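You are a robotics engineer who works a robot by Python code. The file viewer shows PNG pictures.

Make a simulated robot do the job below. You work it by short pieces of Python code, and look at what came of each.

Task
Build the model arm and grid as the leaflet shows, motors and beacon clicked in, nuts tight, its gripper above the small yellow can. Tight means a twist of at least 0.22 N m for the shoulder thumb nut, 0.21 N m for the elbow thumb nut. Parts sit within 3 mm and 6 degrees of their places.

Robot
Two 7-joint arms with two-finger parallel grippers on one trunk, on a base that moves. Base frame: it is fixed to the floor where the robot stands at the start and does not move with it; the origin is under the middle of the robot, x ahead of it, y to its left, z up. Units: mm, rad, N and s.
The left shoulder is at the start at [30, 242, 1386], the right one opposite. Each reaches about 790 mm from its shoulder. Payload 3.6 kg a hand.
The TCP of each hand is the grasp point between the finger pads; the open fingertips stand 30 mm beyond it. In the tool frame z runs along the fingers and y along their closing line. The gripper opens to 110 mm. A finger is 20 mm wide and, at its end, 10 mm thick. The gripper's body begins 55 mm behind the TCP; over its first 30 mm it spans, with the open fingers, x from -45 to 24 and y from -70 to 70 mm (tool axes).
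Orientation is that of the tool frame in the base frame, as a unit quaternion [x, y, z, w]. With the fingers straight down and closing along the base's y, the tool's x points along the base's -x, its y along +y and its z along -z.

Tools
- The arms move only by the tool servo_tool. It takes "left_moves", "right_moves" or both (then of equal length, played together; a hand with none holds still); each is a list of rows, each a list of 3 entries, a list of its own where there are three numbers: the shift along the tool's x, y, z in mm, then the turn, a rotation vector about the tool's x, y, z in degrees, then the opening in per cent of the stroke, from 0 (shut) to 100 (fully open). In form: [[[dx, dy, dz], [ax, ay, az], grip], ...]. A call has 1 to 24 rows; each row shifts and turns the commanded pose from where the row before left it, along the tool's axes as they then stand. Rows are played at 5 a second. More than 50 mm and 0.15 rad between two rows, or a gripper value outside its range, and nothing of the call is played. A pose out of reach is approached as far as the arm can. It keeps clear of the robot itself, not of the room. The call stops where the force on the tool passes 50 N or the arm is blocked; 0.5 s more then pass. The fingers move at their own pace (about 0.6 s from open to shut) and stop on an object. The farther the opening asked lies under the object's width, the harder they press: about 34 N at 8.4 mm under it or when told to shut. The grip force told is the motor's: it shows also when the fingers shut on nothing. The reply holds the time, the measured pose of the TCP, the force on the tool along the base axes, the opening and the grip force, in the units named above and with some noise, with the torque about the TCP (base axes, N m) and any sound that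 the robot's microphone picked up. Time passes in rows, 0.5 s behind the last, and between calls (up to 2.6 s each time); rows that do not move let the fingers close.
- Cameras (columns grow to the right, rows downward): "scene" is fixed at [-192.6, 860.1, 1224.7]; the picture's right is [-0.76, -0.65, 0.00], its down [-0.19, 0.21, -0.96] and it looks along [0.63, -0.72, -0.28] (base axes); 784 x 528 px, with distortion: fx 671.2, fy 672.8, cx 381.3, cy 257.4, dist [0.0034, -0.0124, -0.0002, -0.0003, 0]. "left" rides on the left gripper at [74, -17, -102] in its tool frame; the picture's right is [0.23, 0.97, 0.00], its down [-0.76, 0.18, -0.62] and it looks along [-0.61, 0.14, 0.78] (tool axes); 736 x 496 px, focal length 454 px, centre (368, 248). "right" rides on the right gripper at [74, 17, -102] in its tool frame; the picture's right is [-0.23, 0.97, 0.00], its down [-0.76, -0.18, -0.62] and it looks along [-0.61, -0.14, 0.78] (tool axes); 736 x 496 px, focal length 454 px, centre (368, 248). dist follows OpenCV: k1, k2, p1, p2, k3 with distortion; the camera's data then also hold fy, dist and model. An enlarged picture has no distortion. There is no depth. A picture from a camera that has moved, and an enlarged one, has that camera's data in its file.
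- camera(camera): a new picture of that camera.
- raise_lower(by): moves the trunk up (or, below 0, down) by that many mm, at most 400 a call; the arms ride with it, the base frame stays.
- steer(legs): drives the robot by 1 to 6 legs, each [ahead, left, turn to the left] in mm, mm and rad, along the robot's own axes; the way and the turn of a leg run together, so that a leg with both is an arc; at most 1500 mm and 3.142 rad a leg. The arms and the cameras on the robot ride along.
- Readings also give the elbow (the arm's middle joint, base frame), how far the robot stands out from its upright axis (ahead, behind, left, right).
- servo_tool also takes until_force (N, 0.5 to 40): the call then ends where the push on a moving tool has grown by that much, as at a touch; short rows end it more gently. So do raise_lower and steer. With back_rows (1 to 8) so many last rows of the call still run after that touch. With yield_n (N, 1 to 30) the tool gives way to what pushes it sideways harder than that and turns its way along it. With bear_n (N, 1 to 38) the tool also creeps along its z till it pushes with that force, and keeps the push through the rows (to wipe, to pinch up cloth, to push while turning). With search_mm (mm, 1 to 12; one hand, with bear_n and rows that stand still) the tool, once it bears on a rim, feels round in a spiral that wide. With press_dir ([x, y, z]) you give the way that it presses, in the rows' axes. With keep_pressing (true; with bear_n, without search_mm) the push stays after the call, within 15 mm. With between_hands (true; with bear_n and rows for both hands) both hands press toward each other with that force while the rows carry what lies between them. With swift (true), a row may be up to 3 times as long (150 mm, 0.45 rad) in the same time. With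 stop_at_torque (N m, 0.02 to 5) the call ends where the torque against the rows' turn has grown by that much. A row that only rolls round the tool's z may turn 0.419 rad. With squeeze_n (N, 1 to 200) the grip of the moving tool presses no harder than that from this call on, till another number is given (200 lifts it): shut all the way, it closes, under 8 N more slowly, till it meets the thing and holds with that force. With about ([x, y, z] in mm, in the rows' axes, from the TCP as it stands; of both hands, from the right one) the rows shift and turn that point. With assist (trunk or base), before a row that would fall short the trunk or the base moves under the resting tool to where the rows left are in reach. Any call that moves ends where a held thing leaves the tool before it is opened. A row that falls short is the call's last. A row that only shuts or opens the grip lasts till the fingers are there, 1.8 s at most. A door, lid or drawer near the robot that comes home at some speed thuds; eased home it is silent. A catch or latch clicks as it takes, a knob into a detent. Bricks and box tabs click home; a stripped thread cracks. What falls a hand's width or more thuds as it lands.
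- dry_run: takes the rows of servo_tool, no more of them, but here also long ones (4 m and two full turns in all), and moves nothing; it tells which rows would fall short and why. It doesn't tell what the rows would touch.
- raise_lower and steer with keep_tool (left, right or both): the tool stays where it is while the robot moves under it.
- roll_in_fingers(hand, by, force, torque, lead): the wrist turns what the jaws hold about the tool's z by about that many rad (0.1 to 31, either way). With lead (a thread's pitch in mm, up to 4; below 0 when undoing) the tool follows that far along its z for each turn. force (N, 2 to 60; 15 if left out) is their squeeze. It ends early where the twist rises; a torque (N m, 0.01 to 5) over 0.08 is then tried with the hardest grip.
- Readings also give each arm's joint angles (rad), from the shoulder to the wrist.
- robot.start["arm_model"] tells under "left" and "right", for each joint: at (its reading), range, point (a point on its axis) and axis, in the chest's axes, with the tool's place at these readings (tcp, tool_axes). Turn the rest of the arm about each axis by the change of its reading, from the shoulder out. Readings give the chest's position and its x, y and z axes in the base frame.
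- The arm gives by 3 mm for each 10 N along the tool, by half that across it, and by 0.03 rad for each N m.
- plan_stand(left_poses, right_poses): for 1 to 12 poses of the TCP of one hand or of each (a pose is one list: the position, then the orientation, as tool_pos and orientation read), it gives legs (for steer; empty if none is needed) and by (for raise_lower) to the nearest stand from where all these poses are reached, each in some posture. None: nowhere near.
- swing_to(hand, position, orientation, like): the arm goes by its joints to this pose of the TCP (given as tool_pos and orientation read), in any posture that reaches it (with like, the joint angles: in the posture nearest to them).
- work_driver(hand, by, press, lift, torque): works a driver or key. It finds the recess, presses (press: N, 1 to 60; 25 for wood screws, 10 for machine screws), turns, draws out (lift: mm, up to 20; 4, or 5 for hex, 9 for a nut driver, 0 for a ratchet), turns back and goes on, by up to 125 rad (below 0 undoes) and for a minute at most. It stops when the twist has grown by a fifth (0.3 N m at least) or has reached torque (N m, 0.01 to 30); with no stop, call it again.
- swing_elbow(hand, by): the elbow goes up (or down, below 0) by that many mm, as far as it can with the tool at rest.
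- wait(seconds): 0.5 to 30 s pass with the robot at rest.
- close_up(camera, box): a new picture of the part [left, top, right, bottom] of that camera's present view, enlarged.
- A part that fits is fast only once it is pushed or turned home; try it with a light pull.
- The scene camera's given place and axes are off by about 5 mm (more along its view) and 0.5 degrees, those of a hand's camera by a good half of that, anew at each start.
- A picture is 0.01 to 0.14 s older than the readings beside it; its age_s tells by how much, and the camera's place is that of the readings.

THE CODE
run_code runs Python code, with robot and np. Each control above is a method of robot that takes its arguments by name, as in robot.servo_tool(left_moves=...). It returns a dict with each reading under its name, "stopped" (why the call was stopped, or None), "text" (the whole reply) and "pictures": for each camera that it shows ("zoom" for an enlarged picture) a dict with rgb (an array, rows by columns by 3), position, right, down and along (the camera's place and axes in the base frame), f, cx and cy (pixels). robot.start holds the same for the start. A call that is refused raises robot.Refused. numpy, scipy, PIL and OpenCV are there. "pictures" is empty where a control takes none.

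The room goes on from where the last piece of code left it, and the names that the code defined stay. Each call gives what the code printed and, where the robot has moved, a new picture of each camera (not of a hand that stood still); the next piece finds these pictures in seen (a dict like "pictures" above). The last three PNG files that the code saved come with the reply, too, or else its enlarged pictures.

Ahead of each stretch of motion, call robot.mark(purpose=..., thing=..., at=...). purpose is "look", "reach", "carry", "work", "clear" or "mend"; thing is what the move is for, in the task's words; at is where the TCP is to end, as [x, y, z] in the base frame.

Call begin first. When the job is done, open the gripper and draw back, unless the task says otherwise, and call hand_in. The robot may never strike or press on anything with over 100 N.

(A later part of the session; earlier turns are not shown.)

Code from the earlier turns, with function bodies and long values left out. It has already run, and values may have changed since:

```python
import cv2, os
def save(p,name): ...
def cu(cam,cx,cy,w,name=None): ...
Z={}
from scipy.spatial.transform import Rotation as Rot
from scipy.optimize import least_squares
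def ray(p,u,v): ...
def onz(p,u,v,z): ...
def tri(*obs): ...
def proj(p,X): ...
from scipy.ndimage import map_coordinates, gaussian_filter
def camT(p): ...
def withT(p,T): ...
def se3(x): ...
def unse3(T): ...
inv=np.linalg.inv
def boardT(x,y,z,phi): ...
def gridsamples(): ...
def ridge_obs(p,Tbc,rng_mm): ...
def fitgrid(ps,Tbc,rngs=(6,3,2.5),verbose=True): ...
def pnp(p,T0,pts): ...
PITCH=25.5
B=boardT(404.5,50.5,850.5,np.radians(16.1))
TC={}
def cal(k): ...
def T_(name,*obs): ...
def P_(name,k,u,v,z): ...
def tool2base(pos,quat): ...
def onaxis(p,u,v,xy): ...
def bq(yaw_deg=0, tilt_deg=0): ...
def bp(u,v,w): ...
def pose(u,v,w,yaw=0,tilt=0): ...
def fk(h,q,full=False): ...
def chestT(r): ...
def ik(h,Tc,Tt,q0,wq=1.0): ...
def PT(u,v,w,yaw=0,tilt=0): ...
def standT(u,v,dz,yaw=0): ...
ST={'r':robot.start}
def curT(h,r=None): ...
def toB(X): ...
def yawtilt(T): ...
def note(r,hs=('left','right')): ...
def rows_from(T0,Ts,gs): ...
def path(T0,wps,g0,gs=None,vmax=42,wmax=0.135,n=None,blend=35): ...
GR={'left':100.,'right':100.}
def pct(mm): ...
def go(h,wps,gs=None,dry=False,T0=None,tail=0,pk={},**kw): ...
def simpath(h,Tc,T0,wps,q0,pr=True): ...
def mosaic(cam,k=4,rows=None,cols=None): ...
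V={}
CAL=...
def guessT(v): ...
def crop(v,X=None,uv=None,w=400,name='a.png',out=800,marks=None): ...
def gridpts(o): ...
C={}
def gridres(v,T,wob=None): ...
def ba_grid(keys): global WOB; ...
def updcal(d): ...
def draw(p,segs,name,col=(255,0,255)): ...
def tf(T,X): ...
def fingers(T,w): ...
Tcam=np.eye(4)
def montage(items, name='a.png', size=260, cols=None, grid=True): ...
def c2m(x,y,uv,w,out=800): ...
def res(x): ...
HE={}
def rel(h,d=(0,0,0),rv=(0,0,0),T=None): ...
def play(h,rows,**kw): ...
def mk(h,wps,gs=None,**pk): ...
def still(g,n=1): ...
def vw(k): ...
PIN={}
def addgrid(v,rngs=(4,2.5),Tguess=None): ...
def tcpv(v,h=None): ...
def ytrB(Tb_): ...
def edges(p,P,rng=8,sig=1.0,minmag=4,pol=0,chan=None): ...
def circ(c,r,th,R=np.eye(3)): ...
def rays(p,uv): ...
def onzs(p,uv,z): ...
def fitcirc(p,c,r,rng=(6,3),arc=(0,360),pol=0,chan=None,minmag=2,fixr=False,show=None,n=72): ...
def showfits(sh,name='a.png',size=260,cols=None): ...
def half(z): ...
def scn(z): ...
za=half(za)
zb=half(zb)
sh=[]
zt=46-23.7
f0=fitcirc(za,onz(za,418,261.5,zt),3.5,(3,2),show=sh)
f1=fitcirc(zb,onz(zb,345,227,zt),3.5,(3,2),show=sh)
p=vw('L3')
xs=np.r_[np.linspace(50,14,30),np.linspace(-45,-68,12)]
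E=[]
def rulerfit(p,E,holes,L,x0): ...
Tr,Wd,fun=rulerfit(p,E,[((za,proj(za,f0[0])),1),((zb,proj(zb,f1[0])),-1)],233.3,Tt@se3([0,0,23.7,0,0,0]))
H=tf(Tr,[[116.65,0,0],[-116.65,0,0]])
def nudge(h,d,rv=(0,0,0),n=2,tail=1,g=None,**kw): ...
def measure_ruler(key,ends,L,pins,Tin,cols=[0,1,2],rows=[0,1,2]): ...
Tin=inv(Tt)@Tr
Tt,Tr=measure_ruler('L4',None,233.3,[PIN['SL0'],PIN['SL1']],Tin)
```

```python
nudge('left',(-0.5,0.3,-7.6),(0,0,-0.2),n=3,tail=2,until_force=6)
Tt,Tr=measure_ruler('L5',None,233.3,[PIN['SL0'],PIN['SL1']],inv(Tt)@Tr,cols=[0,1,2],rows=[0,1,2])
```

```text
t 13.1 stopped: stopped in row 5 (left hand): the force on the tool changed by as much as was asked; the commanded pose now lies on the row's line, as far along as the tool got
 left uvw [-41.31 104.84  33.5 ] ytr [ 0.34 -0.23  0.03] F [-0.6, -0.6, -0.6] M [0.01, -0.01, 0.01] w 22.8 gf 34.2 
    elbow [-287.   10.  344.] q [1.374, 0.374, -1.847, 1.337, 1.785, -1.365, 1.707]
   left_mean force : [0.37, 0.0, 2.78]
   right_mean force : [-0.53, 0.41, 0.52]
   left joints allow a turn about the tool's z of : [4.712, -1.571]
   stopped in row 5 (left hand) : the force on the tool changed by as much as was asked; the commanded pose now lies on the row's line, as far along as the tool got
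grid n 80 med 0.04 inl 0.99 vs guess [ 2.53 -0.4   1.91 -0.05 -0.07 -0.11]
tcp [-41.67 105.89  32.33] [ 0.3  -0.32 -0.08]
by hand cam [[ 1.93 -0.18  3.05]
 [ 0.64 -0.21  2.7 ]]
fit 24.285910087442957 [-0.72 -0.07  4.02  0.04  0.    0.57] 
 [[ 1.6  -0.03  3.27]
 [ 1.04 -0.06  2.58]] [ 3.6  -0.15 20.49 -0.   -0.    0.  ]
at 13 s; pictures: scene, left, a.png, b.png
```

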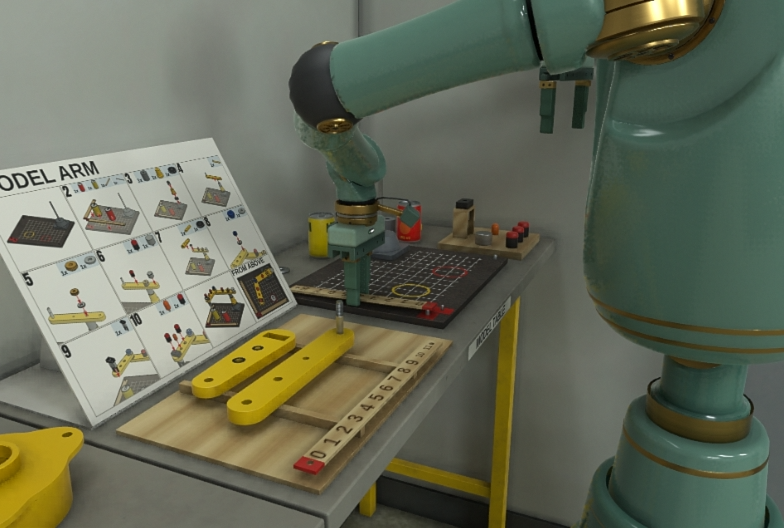

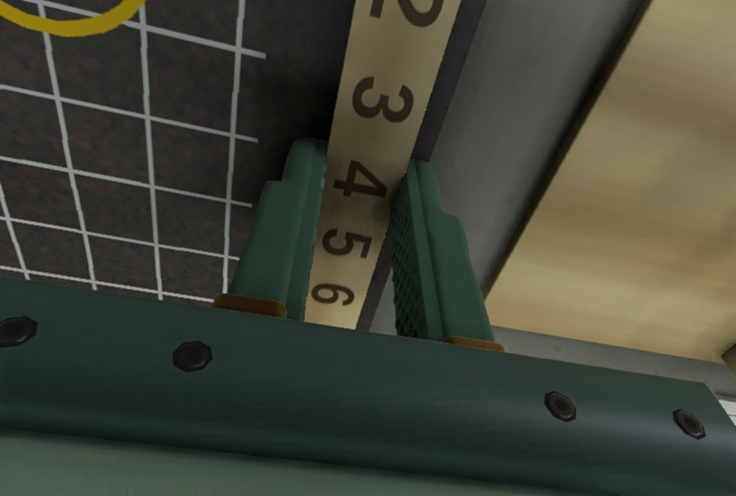

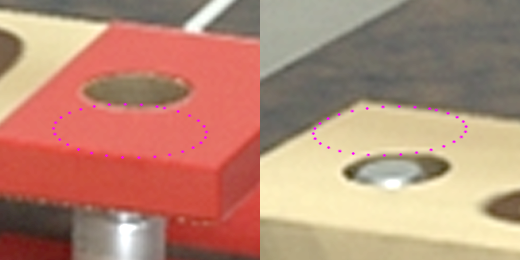

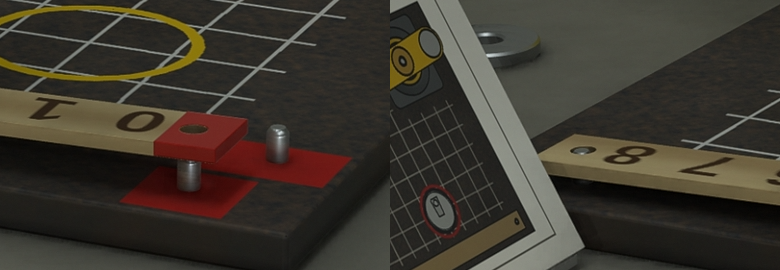

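```python
za=scn(cu('scene',425,305,130)); zb=scn(cu('scene',297,285,130)); sh=[]
H=tf(Tr,[[116.65,0,0],[-116.65,0,0]])
def bestcirc(z,c,r,span=14,**kw):
    """coarse search for a circle round the projection of c, then fine fit"""
    g=gaussian_filter(z['rgb'].astype(float),(1,1,0)); gy,gx=np.gradient(g,axis=(0,1)); th=np.linspace(0,2*np.pi,48,endpoint=False)
    a=proj(z,circ(c,r,th)); t=np.roll(a,-1,0)-np.roll(a,1,0); t/=np.linalg.norm(t,axis=1)[:,None]; n=np.c_[-t[:,1],t[:,0]]; best=(-1,0,0); Hh,Ww=g.shape[:2]
    for dx in range(-span,span+1):
        for dy in range(-span,span+1):
            b=np.round(a+[dx,dy]).astype(int); b[:,0]=b[:,0].clip(0,Ww-1); b[:,1]=b[:,1].clip(0,Hh-1)
            s=np.sqrt(np.linalg.norm(gx[b[:,1],b[:,0]]*n[:,:1]+gy[b[:,1],b[:,0]]*n[:,1:],axis=1)).mean()
            if s>best[0]: best=(s,dx,dy)
    return fitcirc(z,onz(z,*(proj(z,c)+best[1:]),c[2]),r,(2.5,2),**kw)
hs=[]
for z_,h_,s_ in [(za,H[0],1),(zb,H[1],-1)]:
    f=bestcirc(z_,h_,3.5,show=sh); hs.append(((z_,proj(z_,f[0])),s_))
p=vw('L5'); E=[edges(p,tf(Tr,np.c_[xs-3.6,0*xs+y,0*xs]),8)[0] for y in(-12,12)]
Tr,Wd,fun=rulerfit(p,E,hs,233.3,Tr); H=tf(Tr,[[116.65,0,0],[-116.65,0,0]]); print(Wd,fun[-6:],H-np.array([PIN['SL0'],PIN['SL1']]),unse3(inv(Tt)@Tr)*np.r_[1,1,1,57.3,57.3,57.3])
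showfits(sh)
```

```text
24.150979938696445 [-0.61 -0.02  1.22 -0.    0.    0.3 ] [[ 2.06 -0.27  5.91]
 [ 0.49 -0.38  0.05]] [ 3.88 -0.1  20.43 -0.08  1.16 -0.21]
at 13 s; pictures: a.png
```

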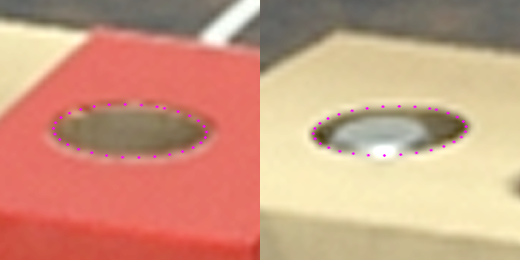

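```python
def measure_ruler(key,L,pins,Tin,cols=[0,1,2],rows=[0,1,2]):
    V[key]=mosaic('left',rows=rows,cols=cols); addgrid(V[key]); Tt=tcpv(V[key]); print('tcp',Tt[:3,3],ytrB(Tt))
    Tr=Tt@Tin; H=tf(Tr,[[L/2,0,0],[-L/2,0,0]])
    hs=[];sh=[];zs=[]
    for k,s in enumerate((1,-1)):
        uv=proj(vw('S0'),H[k])/4; z=scn(cu('scene',uv[0],uv[1],130)); zs.append(z)
        f=bestcirc(z,H[k],3.5,show=sh); hs.append(((z,proj(z,f[0])),s))
    p=vw(key); E=[edges(p,tf(Tr,np.c_[xs-Tin[0,3],0*xs+y,0*xs]),8)[0] for y in(-12,12)]
    Tr,Wd,fun=rulerfit(p,E,hs,L,Tr); H=tf(Tr,[[L/2,0,0],[-L/2,0,0]]); print('fit',Wd,fun[-6:],'\n',H-np.array(pins),unse3(inv(Tt)@Tr)*np.r_[1,1,1,57.3,57.3,57.3])
    showfits(sh,'a.png'); save(np.hstack([z['rgb'][130:400,200:590] for z in zs]),'b.png'); return Tt,Tr
nudge('left',(-1.2,0.3,0),(0,0,-0.4),n=1,tail=1)
Tt,Tr=measure_ruler('L6',233.3,[PIN['SL0'],PIN['SL1']],inv(Tt)@Tr)
```

```text
t 13.7 stopped: None
 left uvw [-41.98 105.77  33.2 ] ytr [ 0.11 -0.21  0.15] F [-0.9, -0.1, 0.2] M [0.05, -0.03, 0.06] w 22.8 gf 34.2 
    elbow [-285.   11.  343.] q [1.374, 0.374, -1.847, 1.335, 1.785, -1.365, 1.7]
   left joints allow a turn about the tool's z of : [4.712, -1.571]
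grid n 79 med 0.04 inl 1.0 vs guess [ 1.58 -1.38  0.07 -0.08  0.04 -0.16]
tcp [-42.31 106.42  32.09] [-0.04 -0.3  -0.03]
fit 24.14283385509552 [-0.47 -0.02  0.73 -0.    0.    0.29] 
 [[ 0.7   0.31  5.71]
 [ 0.5   0.21 -0.15]] [ 3.82 -0.1  20.39 -0.02  1.17 -0.21]
at 14 s; pictures: scene, a.png, b.png
```

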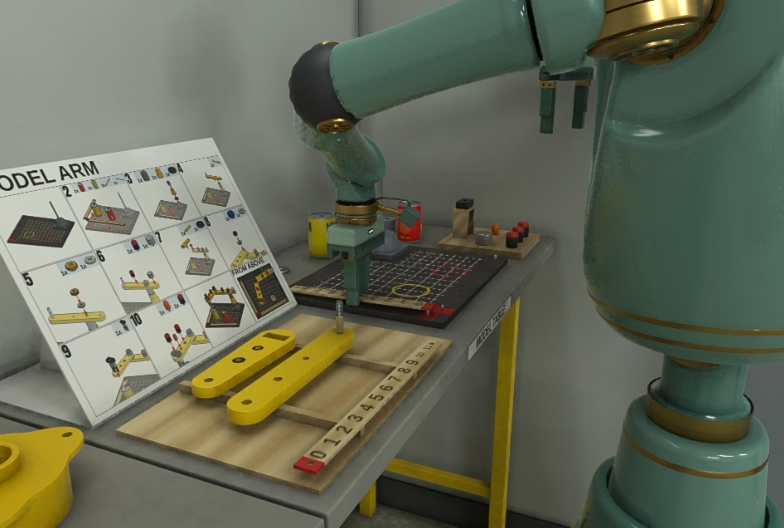

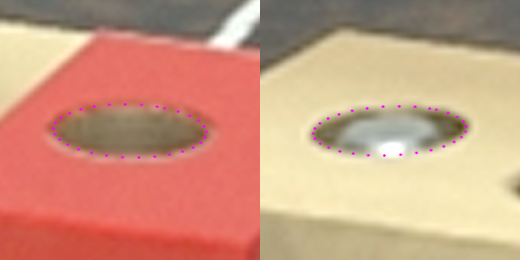

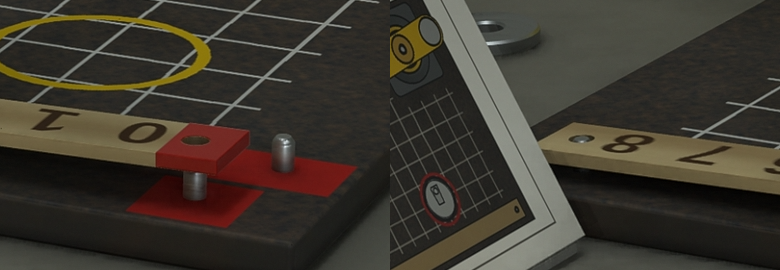

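```python
nudge('left',(-0.5,-0.7,-1.5),(1.45,0,-0.05),n=2,tail=2)
Tt,Tr=measure_ruler('L7',233.3,[PIN['SL0'],PIN['SL1']],inv(Tt)@Tr)
```

```text
t 14.6 stopped: None
 left uvw [-42.93 105.73  32.6 ] ytr [-0.11  1.15 -0.05] F [-1.4, 1.4, -0.5] M [0.03, 0.07, 0.16] w 22.8 gf 34.1 
    elbow [-289.   12.  344.] q [1.374, 0.379, -1.854, 1.358, 1.749, -1.351, 1.723]
   left_mean force : [-0.6, 1.44, -0.56]
   right_mean force : [0.1, -0.06, -0.63]
   left joints allow a turn about the tool's z of : [4.712, -1.222]
grid n 79 med 0.05 inl 0.97 vs guess [ 2.08 -0.21  2.23 -0.08  0.04 -0.14]
tcp [-42.58 105.88  30.89] [-0.17  1.05 -0.11]
fit 24.131513544006076 [-0.63 -0.03  1.48  0.01  0.    0.26] 
 [[0.2  0.09 1.72]
 [0.51 0.06 1.33]] [ 3.95 -0.11 20.35 -0.11  1.18 -0.22]
at 15 s; pictures: scene, a.png, b.png
```

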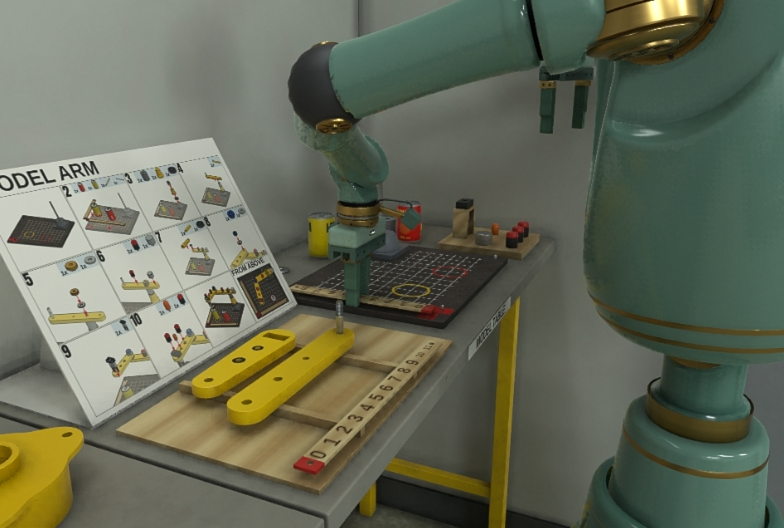

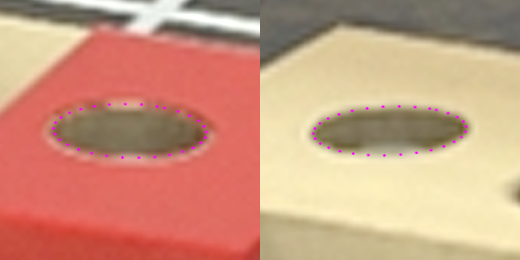

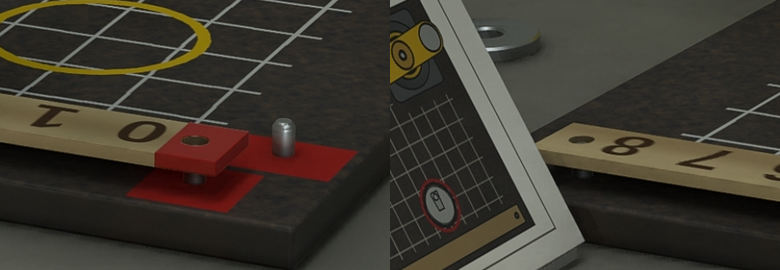

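```python
TCAM={'left':Tcam.copy()}
T=np.eye(4); T[:3,:3]=Rot.from_matrix([(inv(V[k]['reading'])@V[k]['Tg'])[:3,:3] for k in('R0','R1')]).mean().as_matrix(); T[:3,3]=[74,17,-102]; TCAM['right']=T
TCAM['left'][:3,:3]=Rot.from_matrix([(inv(V[k]['reading'])@V[k]['Tg'])[:3,:3] for k in V if k[0]=='L']).mean().as_matrix()
HE['right']=TCAM['right']@CAL['right']
def fitB(keys,apply=True,freeHE={'left':0.3,'right':3}):
    global B
    def res(x):
        Bn=B@se3(x[:6]); out=[]
        for k in keys:
            v=V[k]; h=v['cam']; i=7 if h=='left' else 13; Tc=v['T'].copy(); Tc[:3,3]*=1+x[6]
            H=HE[h]@se3(x[i:i+6]); Tt=Bn@Tc@inv(H)
            for M,sr in((v['reading'],0.002),(v['Tg']@inv(TCAM[h]),0.0015)):
                d=unse3(inv(M)@Tt); out.append(np.r_[d[:3]/0.9,d[3:]/sr])
        out.append(np.r_[x[3:5]/0.001,x[6]/0.005,x[7:10]/freeHE['left'],x[10:13]/.003,x[13:16]/freeHE['right'],x[16:19]/.005]); return np.concatenate(out)
    s=least_squares(res,np.zeros(19),x_scale='jac'); x=s.x
    print('dB',x[:6]*np.r_[1,1,1,57.3,57.3,57.3],'scale',round(x[6],4),'dHE',x[7:13]*np.r_[1,1,1,57.3,57.3,57.3],x[13:19]*np.r_[1,1,1,57.3,57.3,57.3],'rms',s.fun.std().round(2))
    if apply:
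        B=B@se3(x[:6]); HE['left']=HE['left']@se3(x[7:13]); HE['right']=HE['right']@se3(x[13:19])
        for h in HE: CAL[h]=inv(TCAM[h])@HE[h]
    return x
GV=['L0','L1','L3','L4','L5','L6','L7','R0','R1']
fitB(GV); print(B, np.degrees(np.arctan2(B[1,1],B[0,1])))
def bq(yaw_deg=0,tilt_deg=0):
    return (Rot.from_matrix(B[:3,:3])*Rot.from_euler('z',90+yaw_deg,degrees=True)*Rot.from_euler('y',-tilt_deg,degrees=True)*Rot.from_quat([0,1,0,0])).as_quat()
def yawtilt(T):
    R=Rot.from_euler('z',-90,degrees=True)*Rot.from_matrix(B[:3,:3].T@T[:3,:3])*Rot.from_quat([0,1,0,0]).inv()
    e=R.as_euler('ZYX',degrees=True); return np.array([e[0],-e[1],e[2]])
print(yawtilt(PT(0,0,0,-90,10)),yawtilt(curT('left')))
s0=vw('S0'); z1=scn(Z['ru1']); z2=scn(Z['ru2'])
for w in (9,10,11):
    a=onz(z1,393,428,w); b=onz(z2,551,314,w); a2=onz(z1,400,104,w); b2=onz(z2,333,250,w); print(w,a,b,np.linalg.norm(a-b),np.linalg.norm(a2-b2))
```

```text
dB [ 0.71 -0.61  1.99 -0.01 -0.02 -0.03] scale -0.0049 dHE [ 0.02  0.05  0.04  0.12 -0.1   0.  ] [-0.03 -0.99 -0.41 -0.   -0.03  0.01] rms 0.68
[[  0.28   0.96   0.   402.13]
 [ -0.96   0.28   0.    49.28]
 [  0.    -0.     1.   852.49]
 [  0.     0.     0.     1.  ]] 16.07278423885636
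[-90.  10.  -0.] [-0.09  1.16 -0.03]
9 [-474.8   -60.42    9.  ] [-163.82  -66.54    9.  ] 311.0373081735025 234.29826098086176
10 [-476.11  -61.22   10.  ] [-165.98  -67.32   10.  ] 310.1852283216174 233.65640605777924
11 [-477.42  -62.01   11.  ] [-168.14  -68.1    11.  ] 309.33314846973235 233.0145511346965
at 15 s; pictures: none, as the robot has not moved
```

```python
k_=25.4/25.5; PITCH=25.4
for k in V: V[k]['T'][:3,3]*=k_
for k in PIN: PIN[k]*=k_
for k in TC: TC[k][:3,3]*=k_
LS=np.linalg.norm(PIN['SL1']-PIN['SL0']); LL=np.linalg.norm(PIN['LG1']-PIN['LG0']); print(LS,LL)
x=fitB(GV)
robot.mark(purpose='clear',thing='short ruler',at=bp(-42,100,75).tolist())
play('left',still(pct(37),1))
robot.mark(purpose='reach',thing='long ruler',at=bp(-320,-64,34).tolist())
go('left',[PT(-42.5,105,75,0),PT(-120,0,90,-40),PT(-260,-60,82,-85),PT(-320,-64,72,-91.1),PT(-320,-64,34.5,-91.1)],tail=1,pk=dict(blend=25))
za=scn(cu('scene',365,300,200,'a.png')); zb=scn(cu('scene',385,385,130)); Tt=inv(B)@curT('left'); draw(zb,fingers(Tt,37.3),'b.png')
```

```text
232.41033265497563 308.82304597541656
dB [ 0.   -0.04  0.11 -0.01 -0.02 -0.04] scale -0.0015 dHE [ 0.04  0.03  0.03  0.02 -0.04  0.03] [ 0.34 -0.18 -0.14  0.   -0.04  0.02] rms 0.67
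t 15.4 stopped: None
 left uvw [-43.33 106.72  30.17] ytr [-0.04  1.06  0.  ] F [-0.1, 0.7, 0.1] M [0.0, -0.01, 0.01] w 37.0 gf 0.1 
    elbow [-290.   12.  342.] q [1.374, 0.377, -1.854, 1.353, 1.749, -1.351, 1.719]
   left_mean force : [-0.47, 0.61, -0.23]
   right_mean force : [-0.13, -0.04, 0.16]
   left joints allow a turn about the tool's z of : [4.712, -1.222]
t 19.0 stopped: None
 left uvw [-320.48  -65.97   33.17] ytr [-90.82  -0.03   0.02] F [-0.1, -0.1, 1.1] M [-0.01, 0.01, -0.01] w 37.0 gf 0.1 
    elbow [-548. -133.  387.] q [1.269, 1.372, -2.032, 2.274, 1.232, -1.211, 0.143]
   left joints allow a turn about the tool's z of : [3.142, -2.793]
at 19 s; pictures: scene, left, a.png, b.png
```

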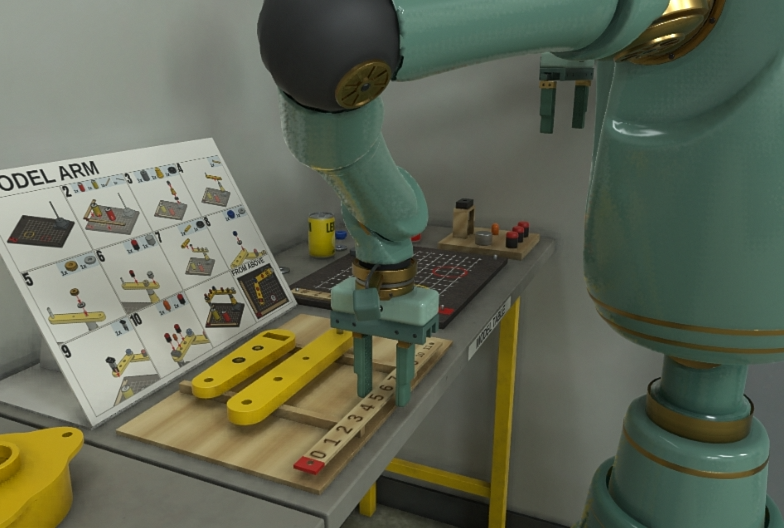

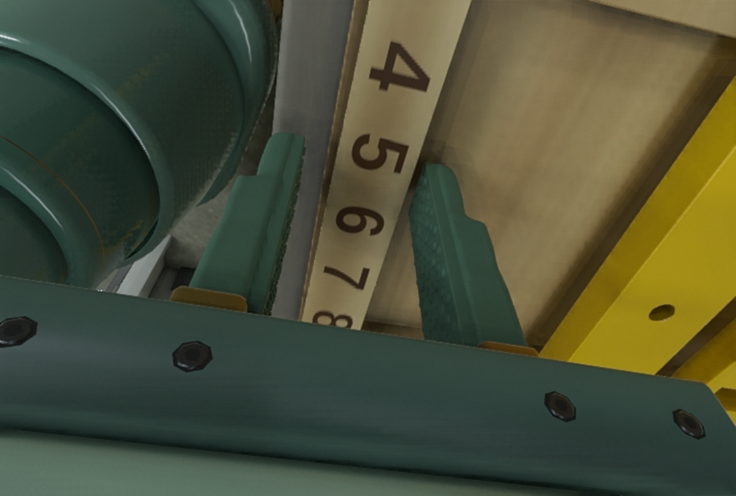

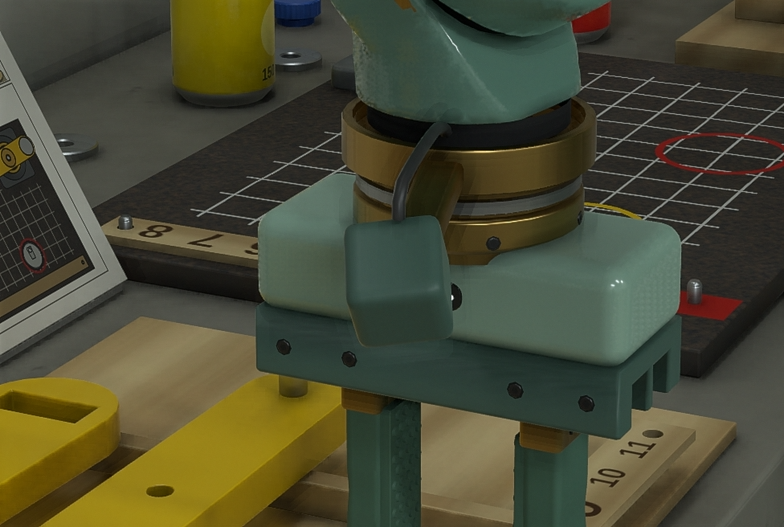

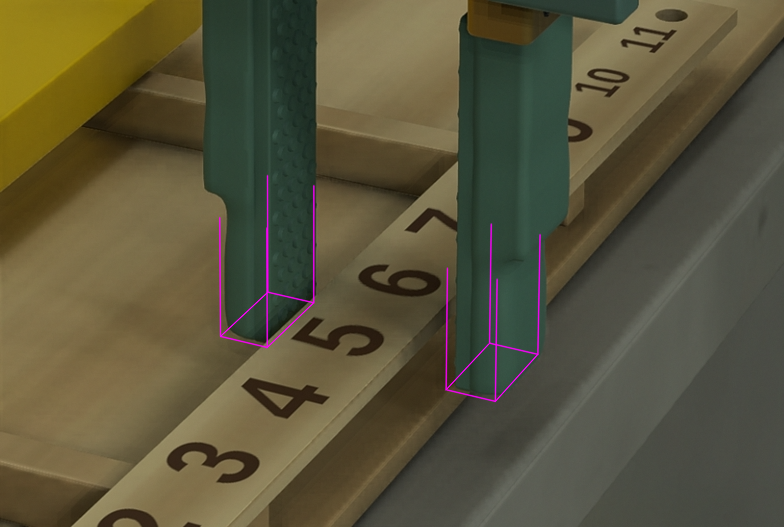

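```python
def tview(h,box=None,w=None):
    """a picture of the hand camera, posed in the tool frame"""
    z=half(cu(h,*box)) if box else half(robot.camera(camera=h)['pictures'][h])
    return withT(z,HE[h])
q=tview('left',(375,170,480))
E=[edges(q,np.c_[np.linspace(45,-55,40),np.full(40,y),np.full(40,23)],14,pol=pl)[0] for y,pl in((-8,0),(16,0))]
for e in E:
    X=onzs(q,e,23); print(np.round(X[::4,:2],1).tolist())
draw(q,[np.c_[[45,-55],[y,y],[23,23]] for y in(-8,16)],'a.png')
```

```text
[[45.0, -9.2], [34.7, -9.3], [24.5, -9.3], [14.2, -9.4], [4.0, -9.5], [-6.2, -9.5], [-16.5, -9.7], [-26.7, -9.7], [-37.2, -5.6], [-47.2, -9.8]]
[[45.1, 14.8], [34.9, 14.8], [24.6, 14.7], [14.4, 14.7], [4.2, 14.6], [-6.0, 14.4], [-16.3, 14.4], [-26.5, 14.4], [-36.7, 14.4], [-46.9, 14.3]]
at 19 s; pictures: a.png
```

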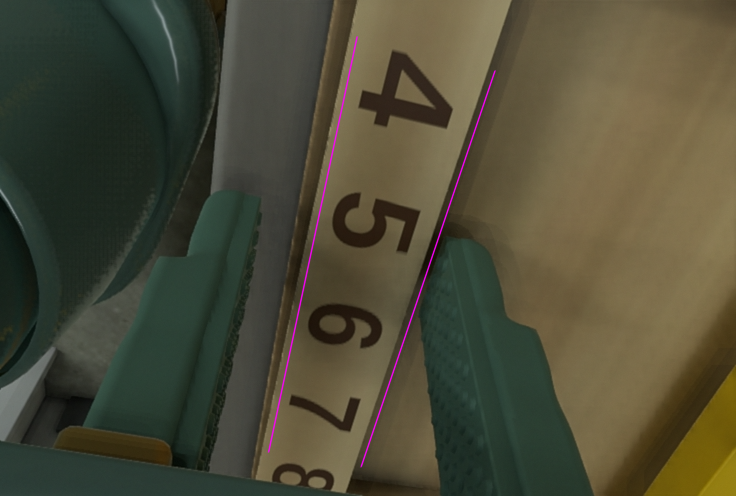

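```python
play('left',[[[0,2.5,0],[0,0,0.3],pct(33)]]+still(0,2))
c=(PIN['LG0']+PIN['LG1'])/2; print(c)
W=[PT(-320,-63,72,-91),PT(c[0]-20,c[1],72,-90),PT(c[0],c[1],62,-90),PT(c[0],c[1],45,-90)]
r=go('left',W,dry=True)
if 'every row' in r['text']:
    robot.mark(purpose='carry',thing='long ruler',at=bp(c[0],c[1],31).tolist())
    go('left',W,pk=dict(blend=25))
```

```text
t 19.9 stopped: None
 left uvw [-321.01  -63.11   33.67] ytr [-91.33   0.06   0.09] F [0.5, -0.3, 0.8] M [-0.01, 0.03, -0.02] w 22.8 gf 33.3 
    elbow [-550. -131.  386.] q [1.272, 1.368, -2.028, 2.264, 1.244, -1.21, 0.124]
   left_mean force : [0.02, 0.09, -0.23]
   right_mean force : [-0.04, 0.33, -0.23]
   left joints allow a turn about the tool's z of : [3.142, -2.793]
[139.94 -28.3    9.06]
14 rows; every row is in reach
t 23.2 stopped: None
 left uvw [138.94 -30.65  46.51] ytr [-90.34   0.08   0.25] F [0.0, 0.0, 0.9] M [-0.03, -0.02, 0.01] w 22.8 gf 33.7 
    elbow [-138.  -29.  326.] q [1.321, -0.134, -1.808, 1.182, 1.773, -1.517, 0.539]
   left joints allow a turn about the tool's z of : [3.491, -2.793]
at 23 s; pictures: scene, left
```

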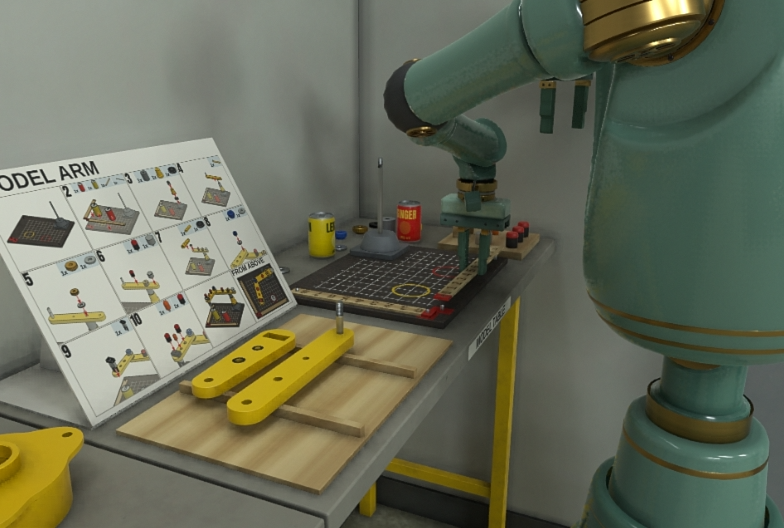

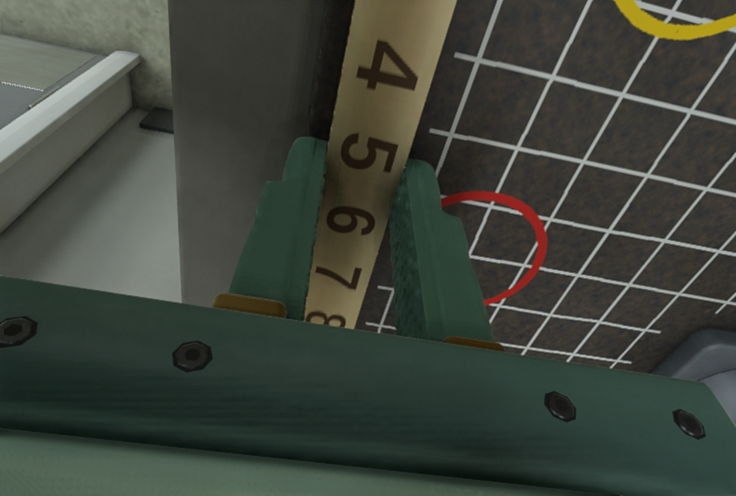

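```python
V['R2']=mosaic('right',rows=[0,1,2],cols=[1,2,3]); addgrid(V['R2']); print('R1->R2',unse3(inv(V['R1']['T'])@V['R2']['T']))
def measure_long(key,Tin,rk):
    V[key]=mosaic('left',rows=[0,1,2],cols=[1,2,3]); addgrid(V[key]); Tt=tcpv(V[key]); print('tcp',Tt[:3,3],ytrB(Tt))
    Tr=Tt@Tin; L=LL; H=tf(Tr,[[L/2,0,0],[-L/2,0,0]]); hs=[];sh=[];zs=[]
    uv=proj(vw('S0'),H[0])/4; z=scn(cu('scene',uv[0],uv[1],130)); zs.append(z); f=bestcirc(z,H[0],3.5,show=sh); hs.append(((z,proj(z,f[0])),1))
    uv=proj(vw(rk),H[1])/4; z=half(withT(cu('right',uv[0],uv[1],123),V[rk]['T'])); zs.append(z); f=bestcirc(z,H[1],3.5,span=25,show=sh); hs.append(((z,proj(z,f[0])),-1))
    p=vw(key); E=[edges(p,tf(Tr,np.c_[xs-Tin[0,3],0*xs+y,0*xs]),8)[0] for y in(-12,12)]
    Tr,Wd,fun=rulerfit(p,E,hs,L,Tr); H=tf(Tr,[[L/2,0,0],[-L/2,0,0]]); print('fit',Wd,fun[-6:],'\n',H-np.array([PIN['LG0'],PIN['LG1']]),unse3(inv(Tt)@Tr)*np.r_[1,1,1,57.3,57.3,57.3])
    showfits(sh,'a.png'); save(np.hstack([z['rgb'][130:400,180:570] for z in zs]),'b.png'); return Tt,Tr
Tt,Tr=measure_long('L8',se3([0,0,23,0,0,0]),'R2')
```

```text
grid n 181 med 0.01 inl 0.98 vs guess [-0.38 -0.21 -0.48 -0.12 -0.07  0.03]
R1->R2 [ 0.27 -0.03  1.03  0.   -0.   -0.  ]
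grid n 146 med 0.05 inl 0.98 vs guess [ 0.42 -0.76  0.04 -0.04  0.01  0.08]
tcp [140.68 -28.78  46.49] [-90.22   0.14   0.24]
fit 28.063499022210948 [-0.41 -0.08 -0.06 -0.01  0.02  8.13] 
 [[ 0.1  -3.48 18.38]
 [ 0.08 -4.73 21.62]] [ 0.68 -3.7  17.41  0.24 -0.49 -0.  ]
at 23 s; pictures: a.png, b.png
```

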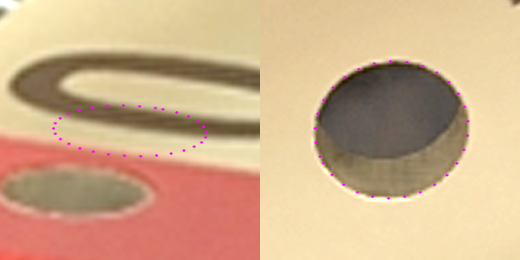

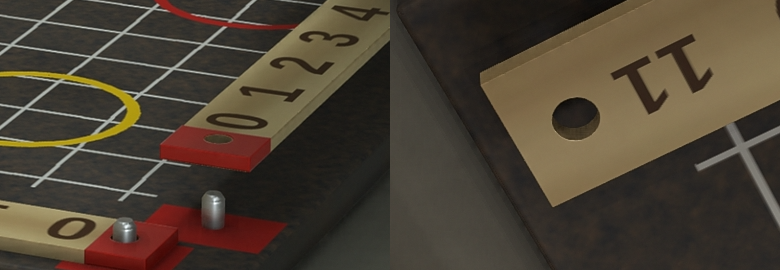

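```python
def bestcirc(z,c,r,span=14,chan=None,**kw):
    g=z['rgb'].astype(float)
    a=proj(z,circ(c,r,np.linspace(0,2*np.pi,48,endpoint=False))); x0,y0=np.maximum(a.min(0)-span-6,0).astype(int); x1,y1=(a.max(0)+span+6).astype(int)
    g=g[y0:y1,x0:x1]; a=a-[x0,y0]
    if chan is not None: g=(g@np.array(chan,float))[...,None]
    g=gaussian_filter(g,(1,1,0)); gy,gx=np.gradient(g,axis=(0,1))
    t=np.roll(a,-1,0)-np.roll(a,1,0); t/=np.linalg.norm(t,axis=1)[:,None]; n=np.c_[-t[:,1],t[:,0]]; best=(-1,0,0); Hh,Ww=g.shape[:2]
    for dx in range(-span,span+1):
        for dy in range(-span,span+1):
            b=np.round(a+[dx,dy]).astype(int); b[:,0]=b[:,0].clip(0,Ww-1); b[:,1]=b[:,1].clip(0,Hh-1)
            s=np.sqrt(np.linalg.norm(gx[b[:,1],b[:,0]]*n[:,:1]+gy[b[:,1],b[:,0]]*n[:,1:],axis=1)).mean()
            if s>best[0]: best=(s,dx,dy)
    return fitcirc(z,onz(z,*(proj(z,c)+best[1:]),c[2]),r,(2.5,2),chan=chan,**kw)
def measure_long(key,Tin,rk,new=True):
    if new: V[key]=mosaic('left',rows=[0,1,2],cols=[1,2,3]); addgrid(V[key])
    Tt=tcpv(V[key]); print('tcp',Tt[:3,3],ytrB(Tt))
    Tr=Tt@Tin; L=LL; H=tf(Tr,[[L/2,0,0],[-L/2,0,0]]); hs=[];sh=[];zs=[]
    uv=proj(vw('S0'),H[0])/4; z=scn(cu('scene',uv[0],uv[1],130)); zs.append(z); f=bestcirc(z,H[0],3.5,show=sh,chan=[1,-1,0]); hs.append(((z,proj(z,f[0])),1))
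    uv=proj(vw(rk),H[1])/4; z=half(withT(cu('right',uv[0],uv[1],123),V[rk]['T'])); zs.append(z); f=bestcirc(z,H[1],3.5,span=25,show=sh); hs.append(((z,proj(z,f[0])),-1))
    p=vw(key); E=[edges(p,tf(Tr,np.c_[xs-Tin[0,3],0*xs+y,0*xs]),8)[0] for y in(-12,12)]
    Tr,Wd,fun=rulerfit(p,E,hs,L,Tr); H=tf(Tr,[[L/2,0,0],[-L/2,0,0]]); print('fit',Wd,fun[-6:],'\n',H-np.array([PIN['LG0'],PIN['LG1']]),unse3(inv(Tt)@Tr)*np.r_[1,1,1,57.3,57.3,57.3])
    showfits(sh,'a.png'); save(np.hstack([z['rgb'][130:400,180:570] for z in zs]),'b.png'); return Tt,Tr
Tt,Tr=measure_long('L8',se3([0,0,23,0,0,0]),'R2',False)
```

```text
tcp [140.68 -28.78  46.49] [-90.22   0.14   0.24]
fit 23.979010028189283 [ 0.03  0.01  0.    0.   -0.   -0.04] 
 [[ 1.35 -0.41 14.4 ]
 [ 1.35 -1.5  15.22]] [-0.56 -0.56 22.62  0.25 -0.04 -0.03]
at 23 s; pictures: a.png, b.png
```

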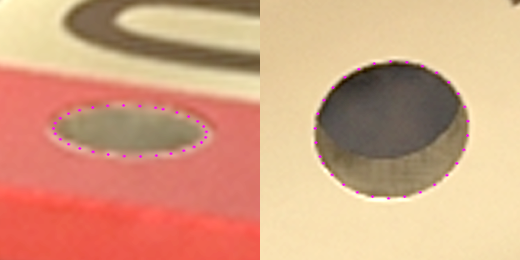

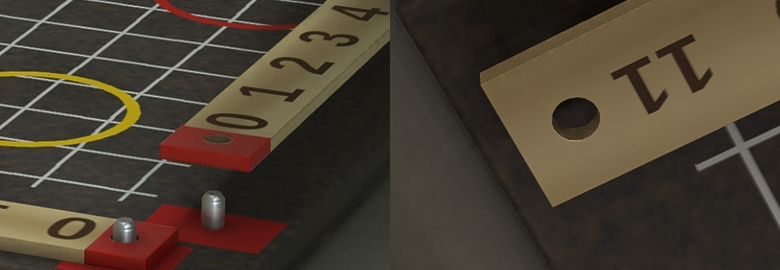

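```python
nudge('left',(-1.35,0.95,-8.2),(0,0,0.22))
V['R3']=mosaic('right',rows=[0,1,2],cols=[1,2,3]); addgrid(V['R3'])
Tt,Tr=measure_long('L9',inv(Tt)@Tr,'R3')
```

```text
t 24.0 stopped: None
 left uvw [137.54 -28.27  38.51] ytr [-89.77   0.08   0.25] F [-0.6, 0.0, -1.3] M [0.01, -0.01, -0.02] w 22.8 gf 34.1 
    elbow [-134.  -34.  321.] q [1.306, -0.136, -1.813, 1.164, 1.759, -1.504, 0.534]
   left joints allow a turn about the tool's z of : [3.491, -2.793]
grid n 178 med 0.01 inl 0.99 vs guess [-0.49 -0.29 -0.46 -0.11 -0.07  0.04]
grid n 137 med 0.05 inl 0.98 vs guess [-0.01 -0.76  0.41 -0.08  0.04 -0.04]
tcp [139.6  -28.08  38.62] [-89.73   0.07   0.25]
fit 24.015615437973093 [ 0.77  0.08  0.09  0.03 -0.01  0.03] 
 [[ 0.18 -0.89  6.4 ]
 [ 0.17  0.35  7.5 ]] [-0.48 -0.59 22.61  0.25 -0.16  0.03]
at 24 s; pictures: scene, left, a.png, b.png
```

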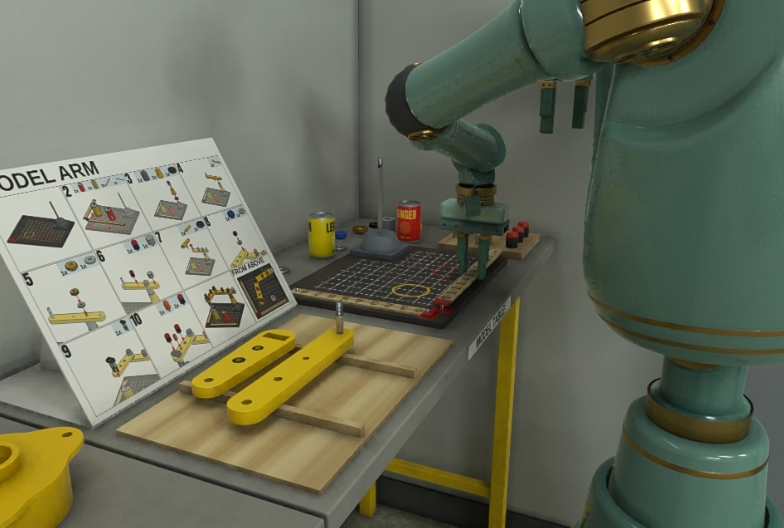

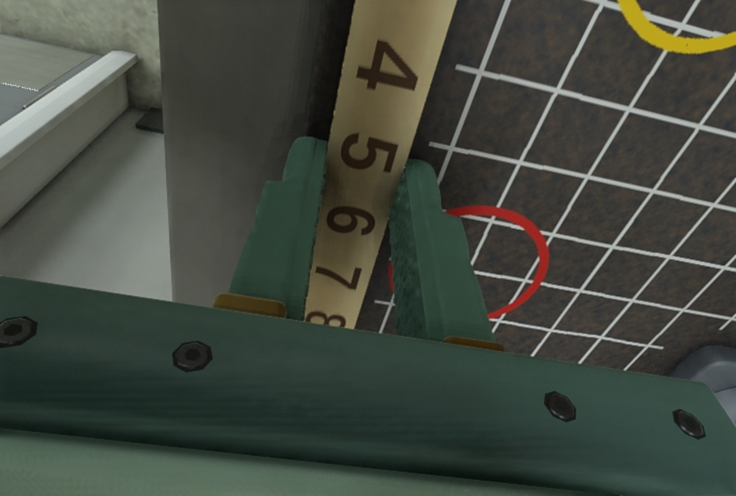

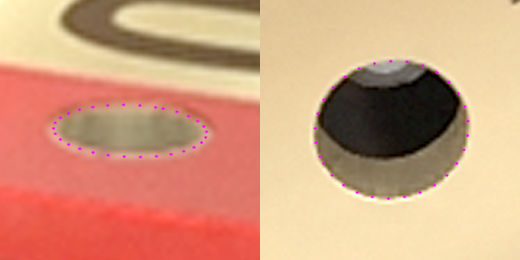

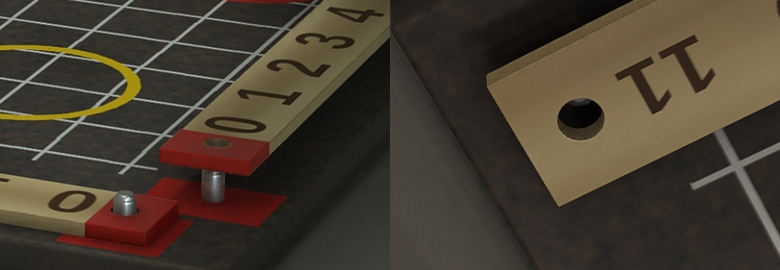

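```python
nudge('left',(-0.1,0.3,-7.9),(0,0,-0.15),n=3,tail=2,until_force=6)
V['R4']=mosaic('right',rows=[0,1,2],cols=[1,2,3]); addgrid(V['R4'])
Tt,Tr=measure_long('L10',inv(Tt)@Tr,'R4')
```

```text
t 25.1 stopped: None
 left uvw [139.65 -27.42  30.41] ytr [-89.93  -0.19   0.04] F [-1.7, 3.0, 0.8] M [0.07, 0.07, -0.08] w 22.8 gf 34.0 
    elbow [-132.  -37.  316.] q [1.285, -0.15, -1.815, 1.127, 1.751, -1.497, 0.506]
   left_mean force : [-2.35, 2.92, 0.53]
   right_mean force : [0.17, -0.04, -0.13]
   left joints allow a turn about the tool's z of : [3.491, -2.793]
grid n 182 med 0.01 inl 1.0 vs guess [-0.48 -0.31 -0.57 -0.12 -0.07  0.04]
grid n 124 med 0.07 inl 0.97 vs guess [-0.97  0.27  0.7  -0.02 -0.05 -0.12]
tcp [139.87 -27.49  30.17] [-89.91  -0.18   0.09]
fit 24.056257889542408 [0.09 0.01 0.02 0.01 0.   0.11] 
 [[ 0.36  0.31 -2.58]
 [ 0.36  0.33 -1.12]] [-0.5  -0.53 22.95  0.09 -0.48  0.07]
at 25 s; pictures: scene, left, a.png, b.png
```

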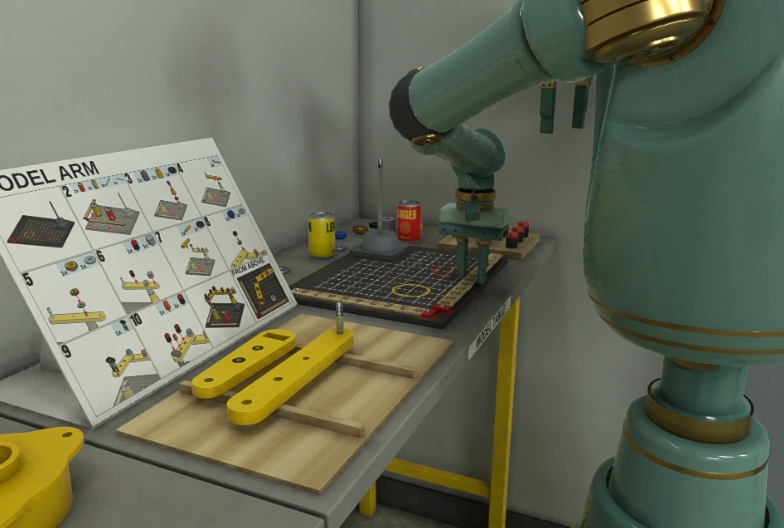

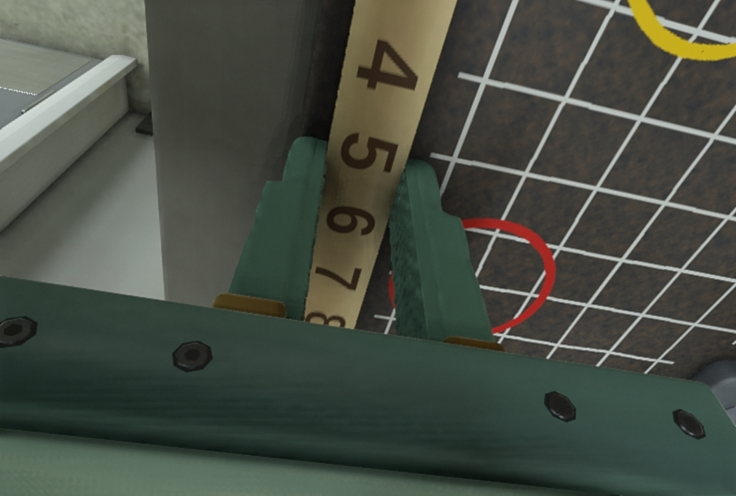

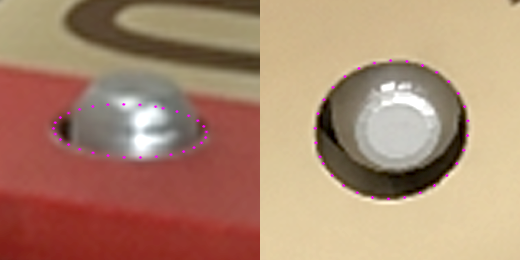

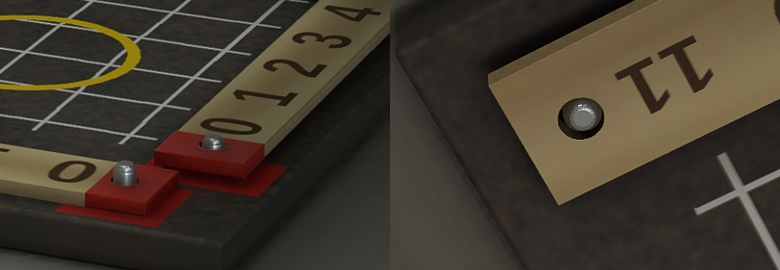

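```python
sc=robot.camera(camera='scene')['pictures']['scene']; scb=withT(sc,B@V['S0']['T'])
z=cu('scene',650,330,260,'a.png'); zb=withT(z,B@V['S0']['T'])
print(ST['r']['chest position'],ST['r']['chest axes'],ST['r']['robot x, y, heading'],ST['r']['stands out'])
for u,v in [(590,170),(584,250),(584,280),(592,305),(610,328),(640,346),(663,355),(662,378),(648,390),(626,410),(615,450),(590,482),(578,525)]:
    o,d=ray(scb,u,v); t=-(o[:2]@d[:2])/(d[:2]@d[:2]); X=o+t*d; print((u,v),'z',X[2].round(),'r',np.hypot(*X[:2]).round())
p=vw('L10'); print('table edge by left cam',onz(p,149*4,20*4,-12),onz(p,163*4,290*4,-12))
print('door frame',onz(p,137*4,60*4,-852),onz(p,131*4,112*4,-852),'baseboard',onz(p,140*4,115*4,-852))
print('robot in board',toB([*ST['r']['robot x, y, heading'][:2],0]))
```

```text
[28.8, -0.3, 1283.1] [[0.9972, 0.0001, -0.0749], [-0.0001, 1.0, -0.0001], [0.0749, 0.0001, 0.9972]] [-2.0, 0.1, -0.001] [474.0, 276.0, 303.0, 566.0]
(590, 170) z 1096.0 r 161.0
(584, 250) z 993.0 r 159.0
(584, 280) z 952.0 r 156.0
(592, 305) z 919.0 r 143.0
(610, 328) z 888.0 r 118.0
(640, 346) z 867.0 r 78.0
(663, 355) z 859.0 r 49.0
(662, 378) z 826.0 r 47.0
(648, 390) z 806.0 r 62.0
(626, 410) z 772.0 r 86.0
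(615, 450) z 709.0 r 94.0
(590, 482) z 653.0 r 122.0
(578, 525) z 580.0 r 132.0
table edge by left cam [110.3 -96.4 -12. ] [220.63 -97.72 -12.  ]
door frame [ 451.95 -444.16 -852.  ] [ 571.82 -466.55 -852.  ] baseboard [ 574.57 -447.53 -852.  ]
robot in board [ -64.82 -401.64 -852.71]
at 25 s; pictures: a.png
```

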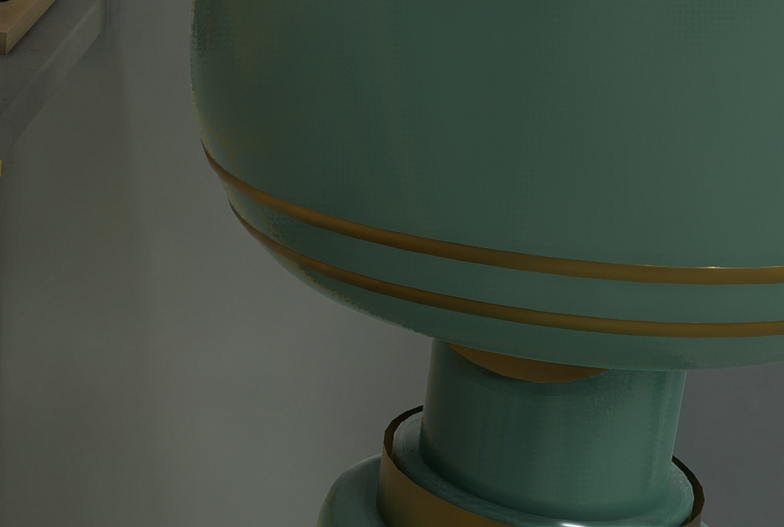

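```python
robot.mark(purpose='clear',thing='long ruler',at=bp(-212,-46,135).tolist())
play('left',still(pct(37),1))
go('left',[PT(140,-28,85,-90),PT(-212,-46,135,-109)],[pct(37),pct(58)])
z=scn(cu('scene',420,295,260,'a.png'))
```

```text
t 25.7 stopped: None
 left uvw [139.61 -27.2   30.21] ytr [-89.93  -0.19   0.04] F [-1.0, 0.8, 1.6] M [0.02, 0.05, -0.01] w 36.9 gf 0.0 
    elbow [-131.  -37.  315.] q [1.285, -0.152, -1.815, 1.119, 1.752, -1.497, 0.503]
   left_mean force : [-1.56, 1.45, 1.66]
   right_mean force : [-0.13, -0.06, -0.02]
   left joints allow a turn about the tool's z of : [3.491, -2.793]
t 28.7 stopped: None
 left uvw [-213.99  -43.94  131.72] ytr [-108.95    0.36    0.1 ] F [-0.5, 0.0, -0.1] M [0.0, -0.01, 0.01] w 57.9 gf 0.1 
    elbow [-494.  -59.  400.] q [1.524, 1.108, -1.881, 2.393, 1.686, -1.58, 0.182]
   left joints allow a turn about the tool's z of : [3.142, -2.793]
at 29 s; pictures: scene, left, a.png
```

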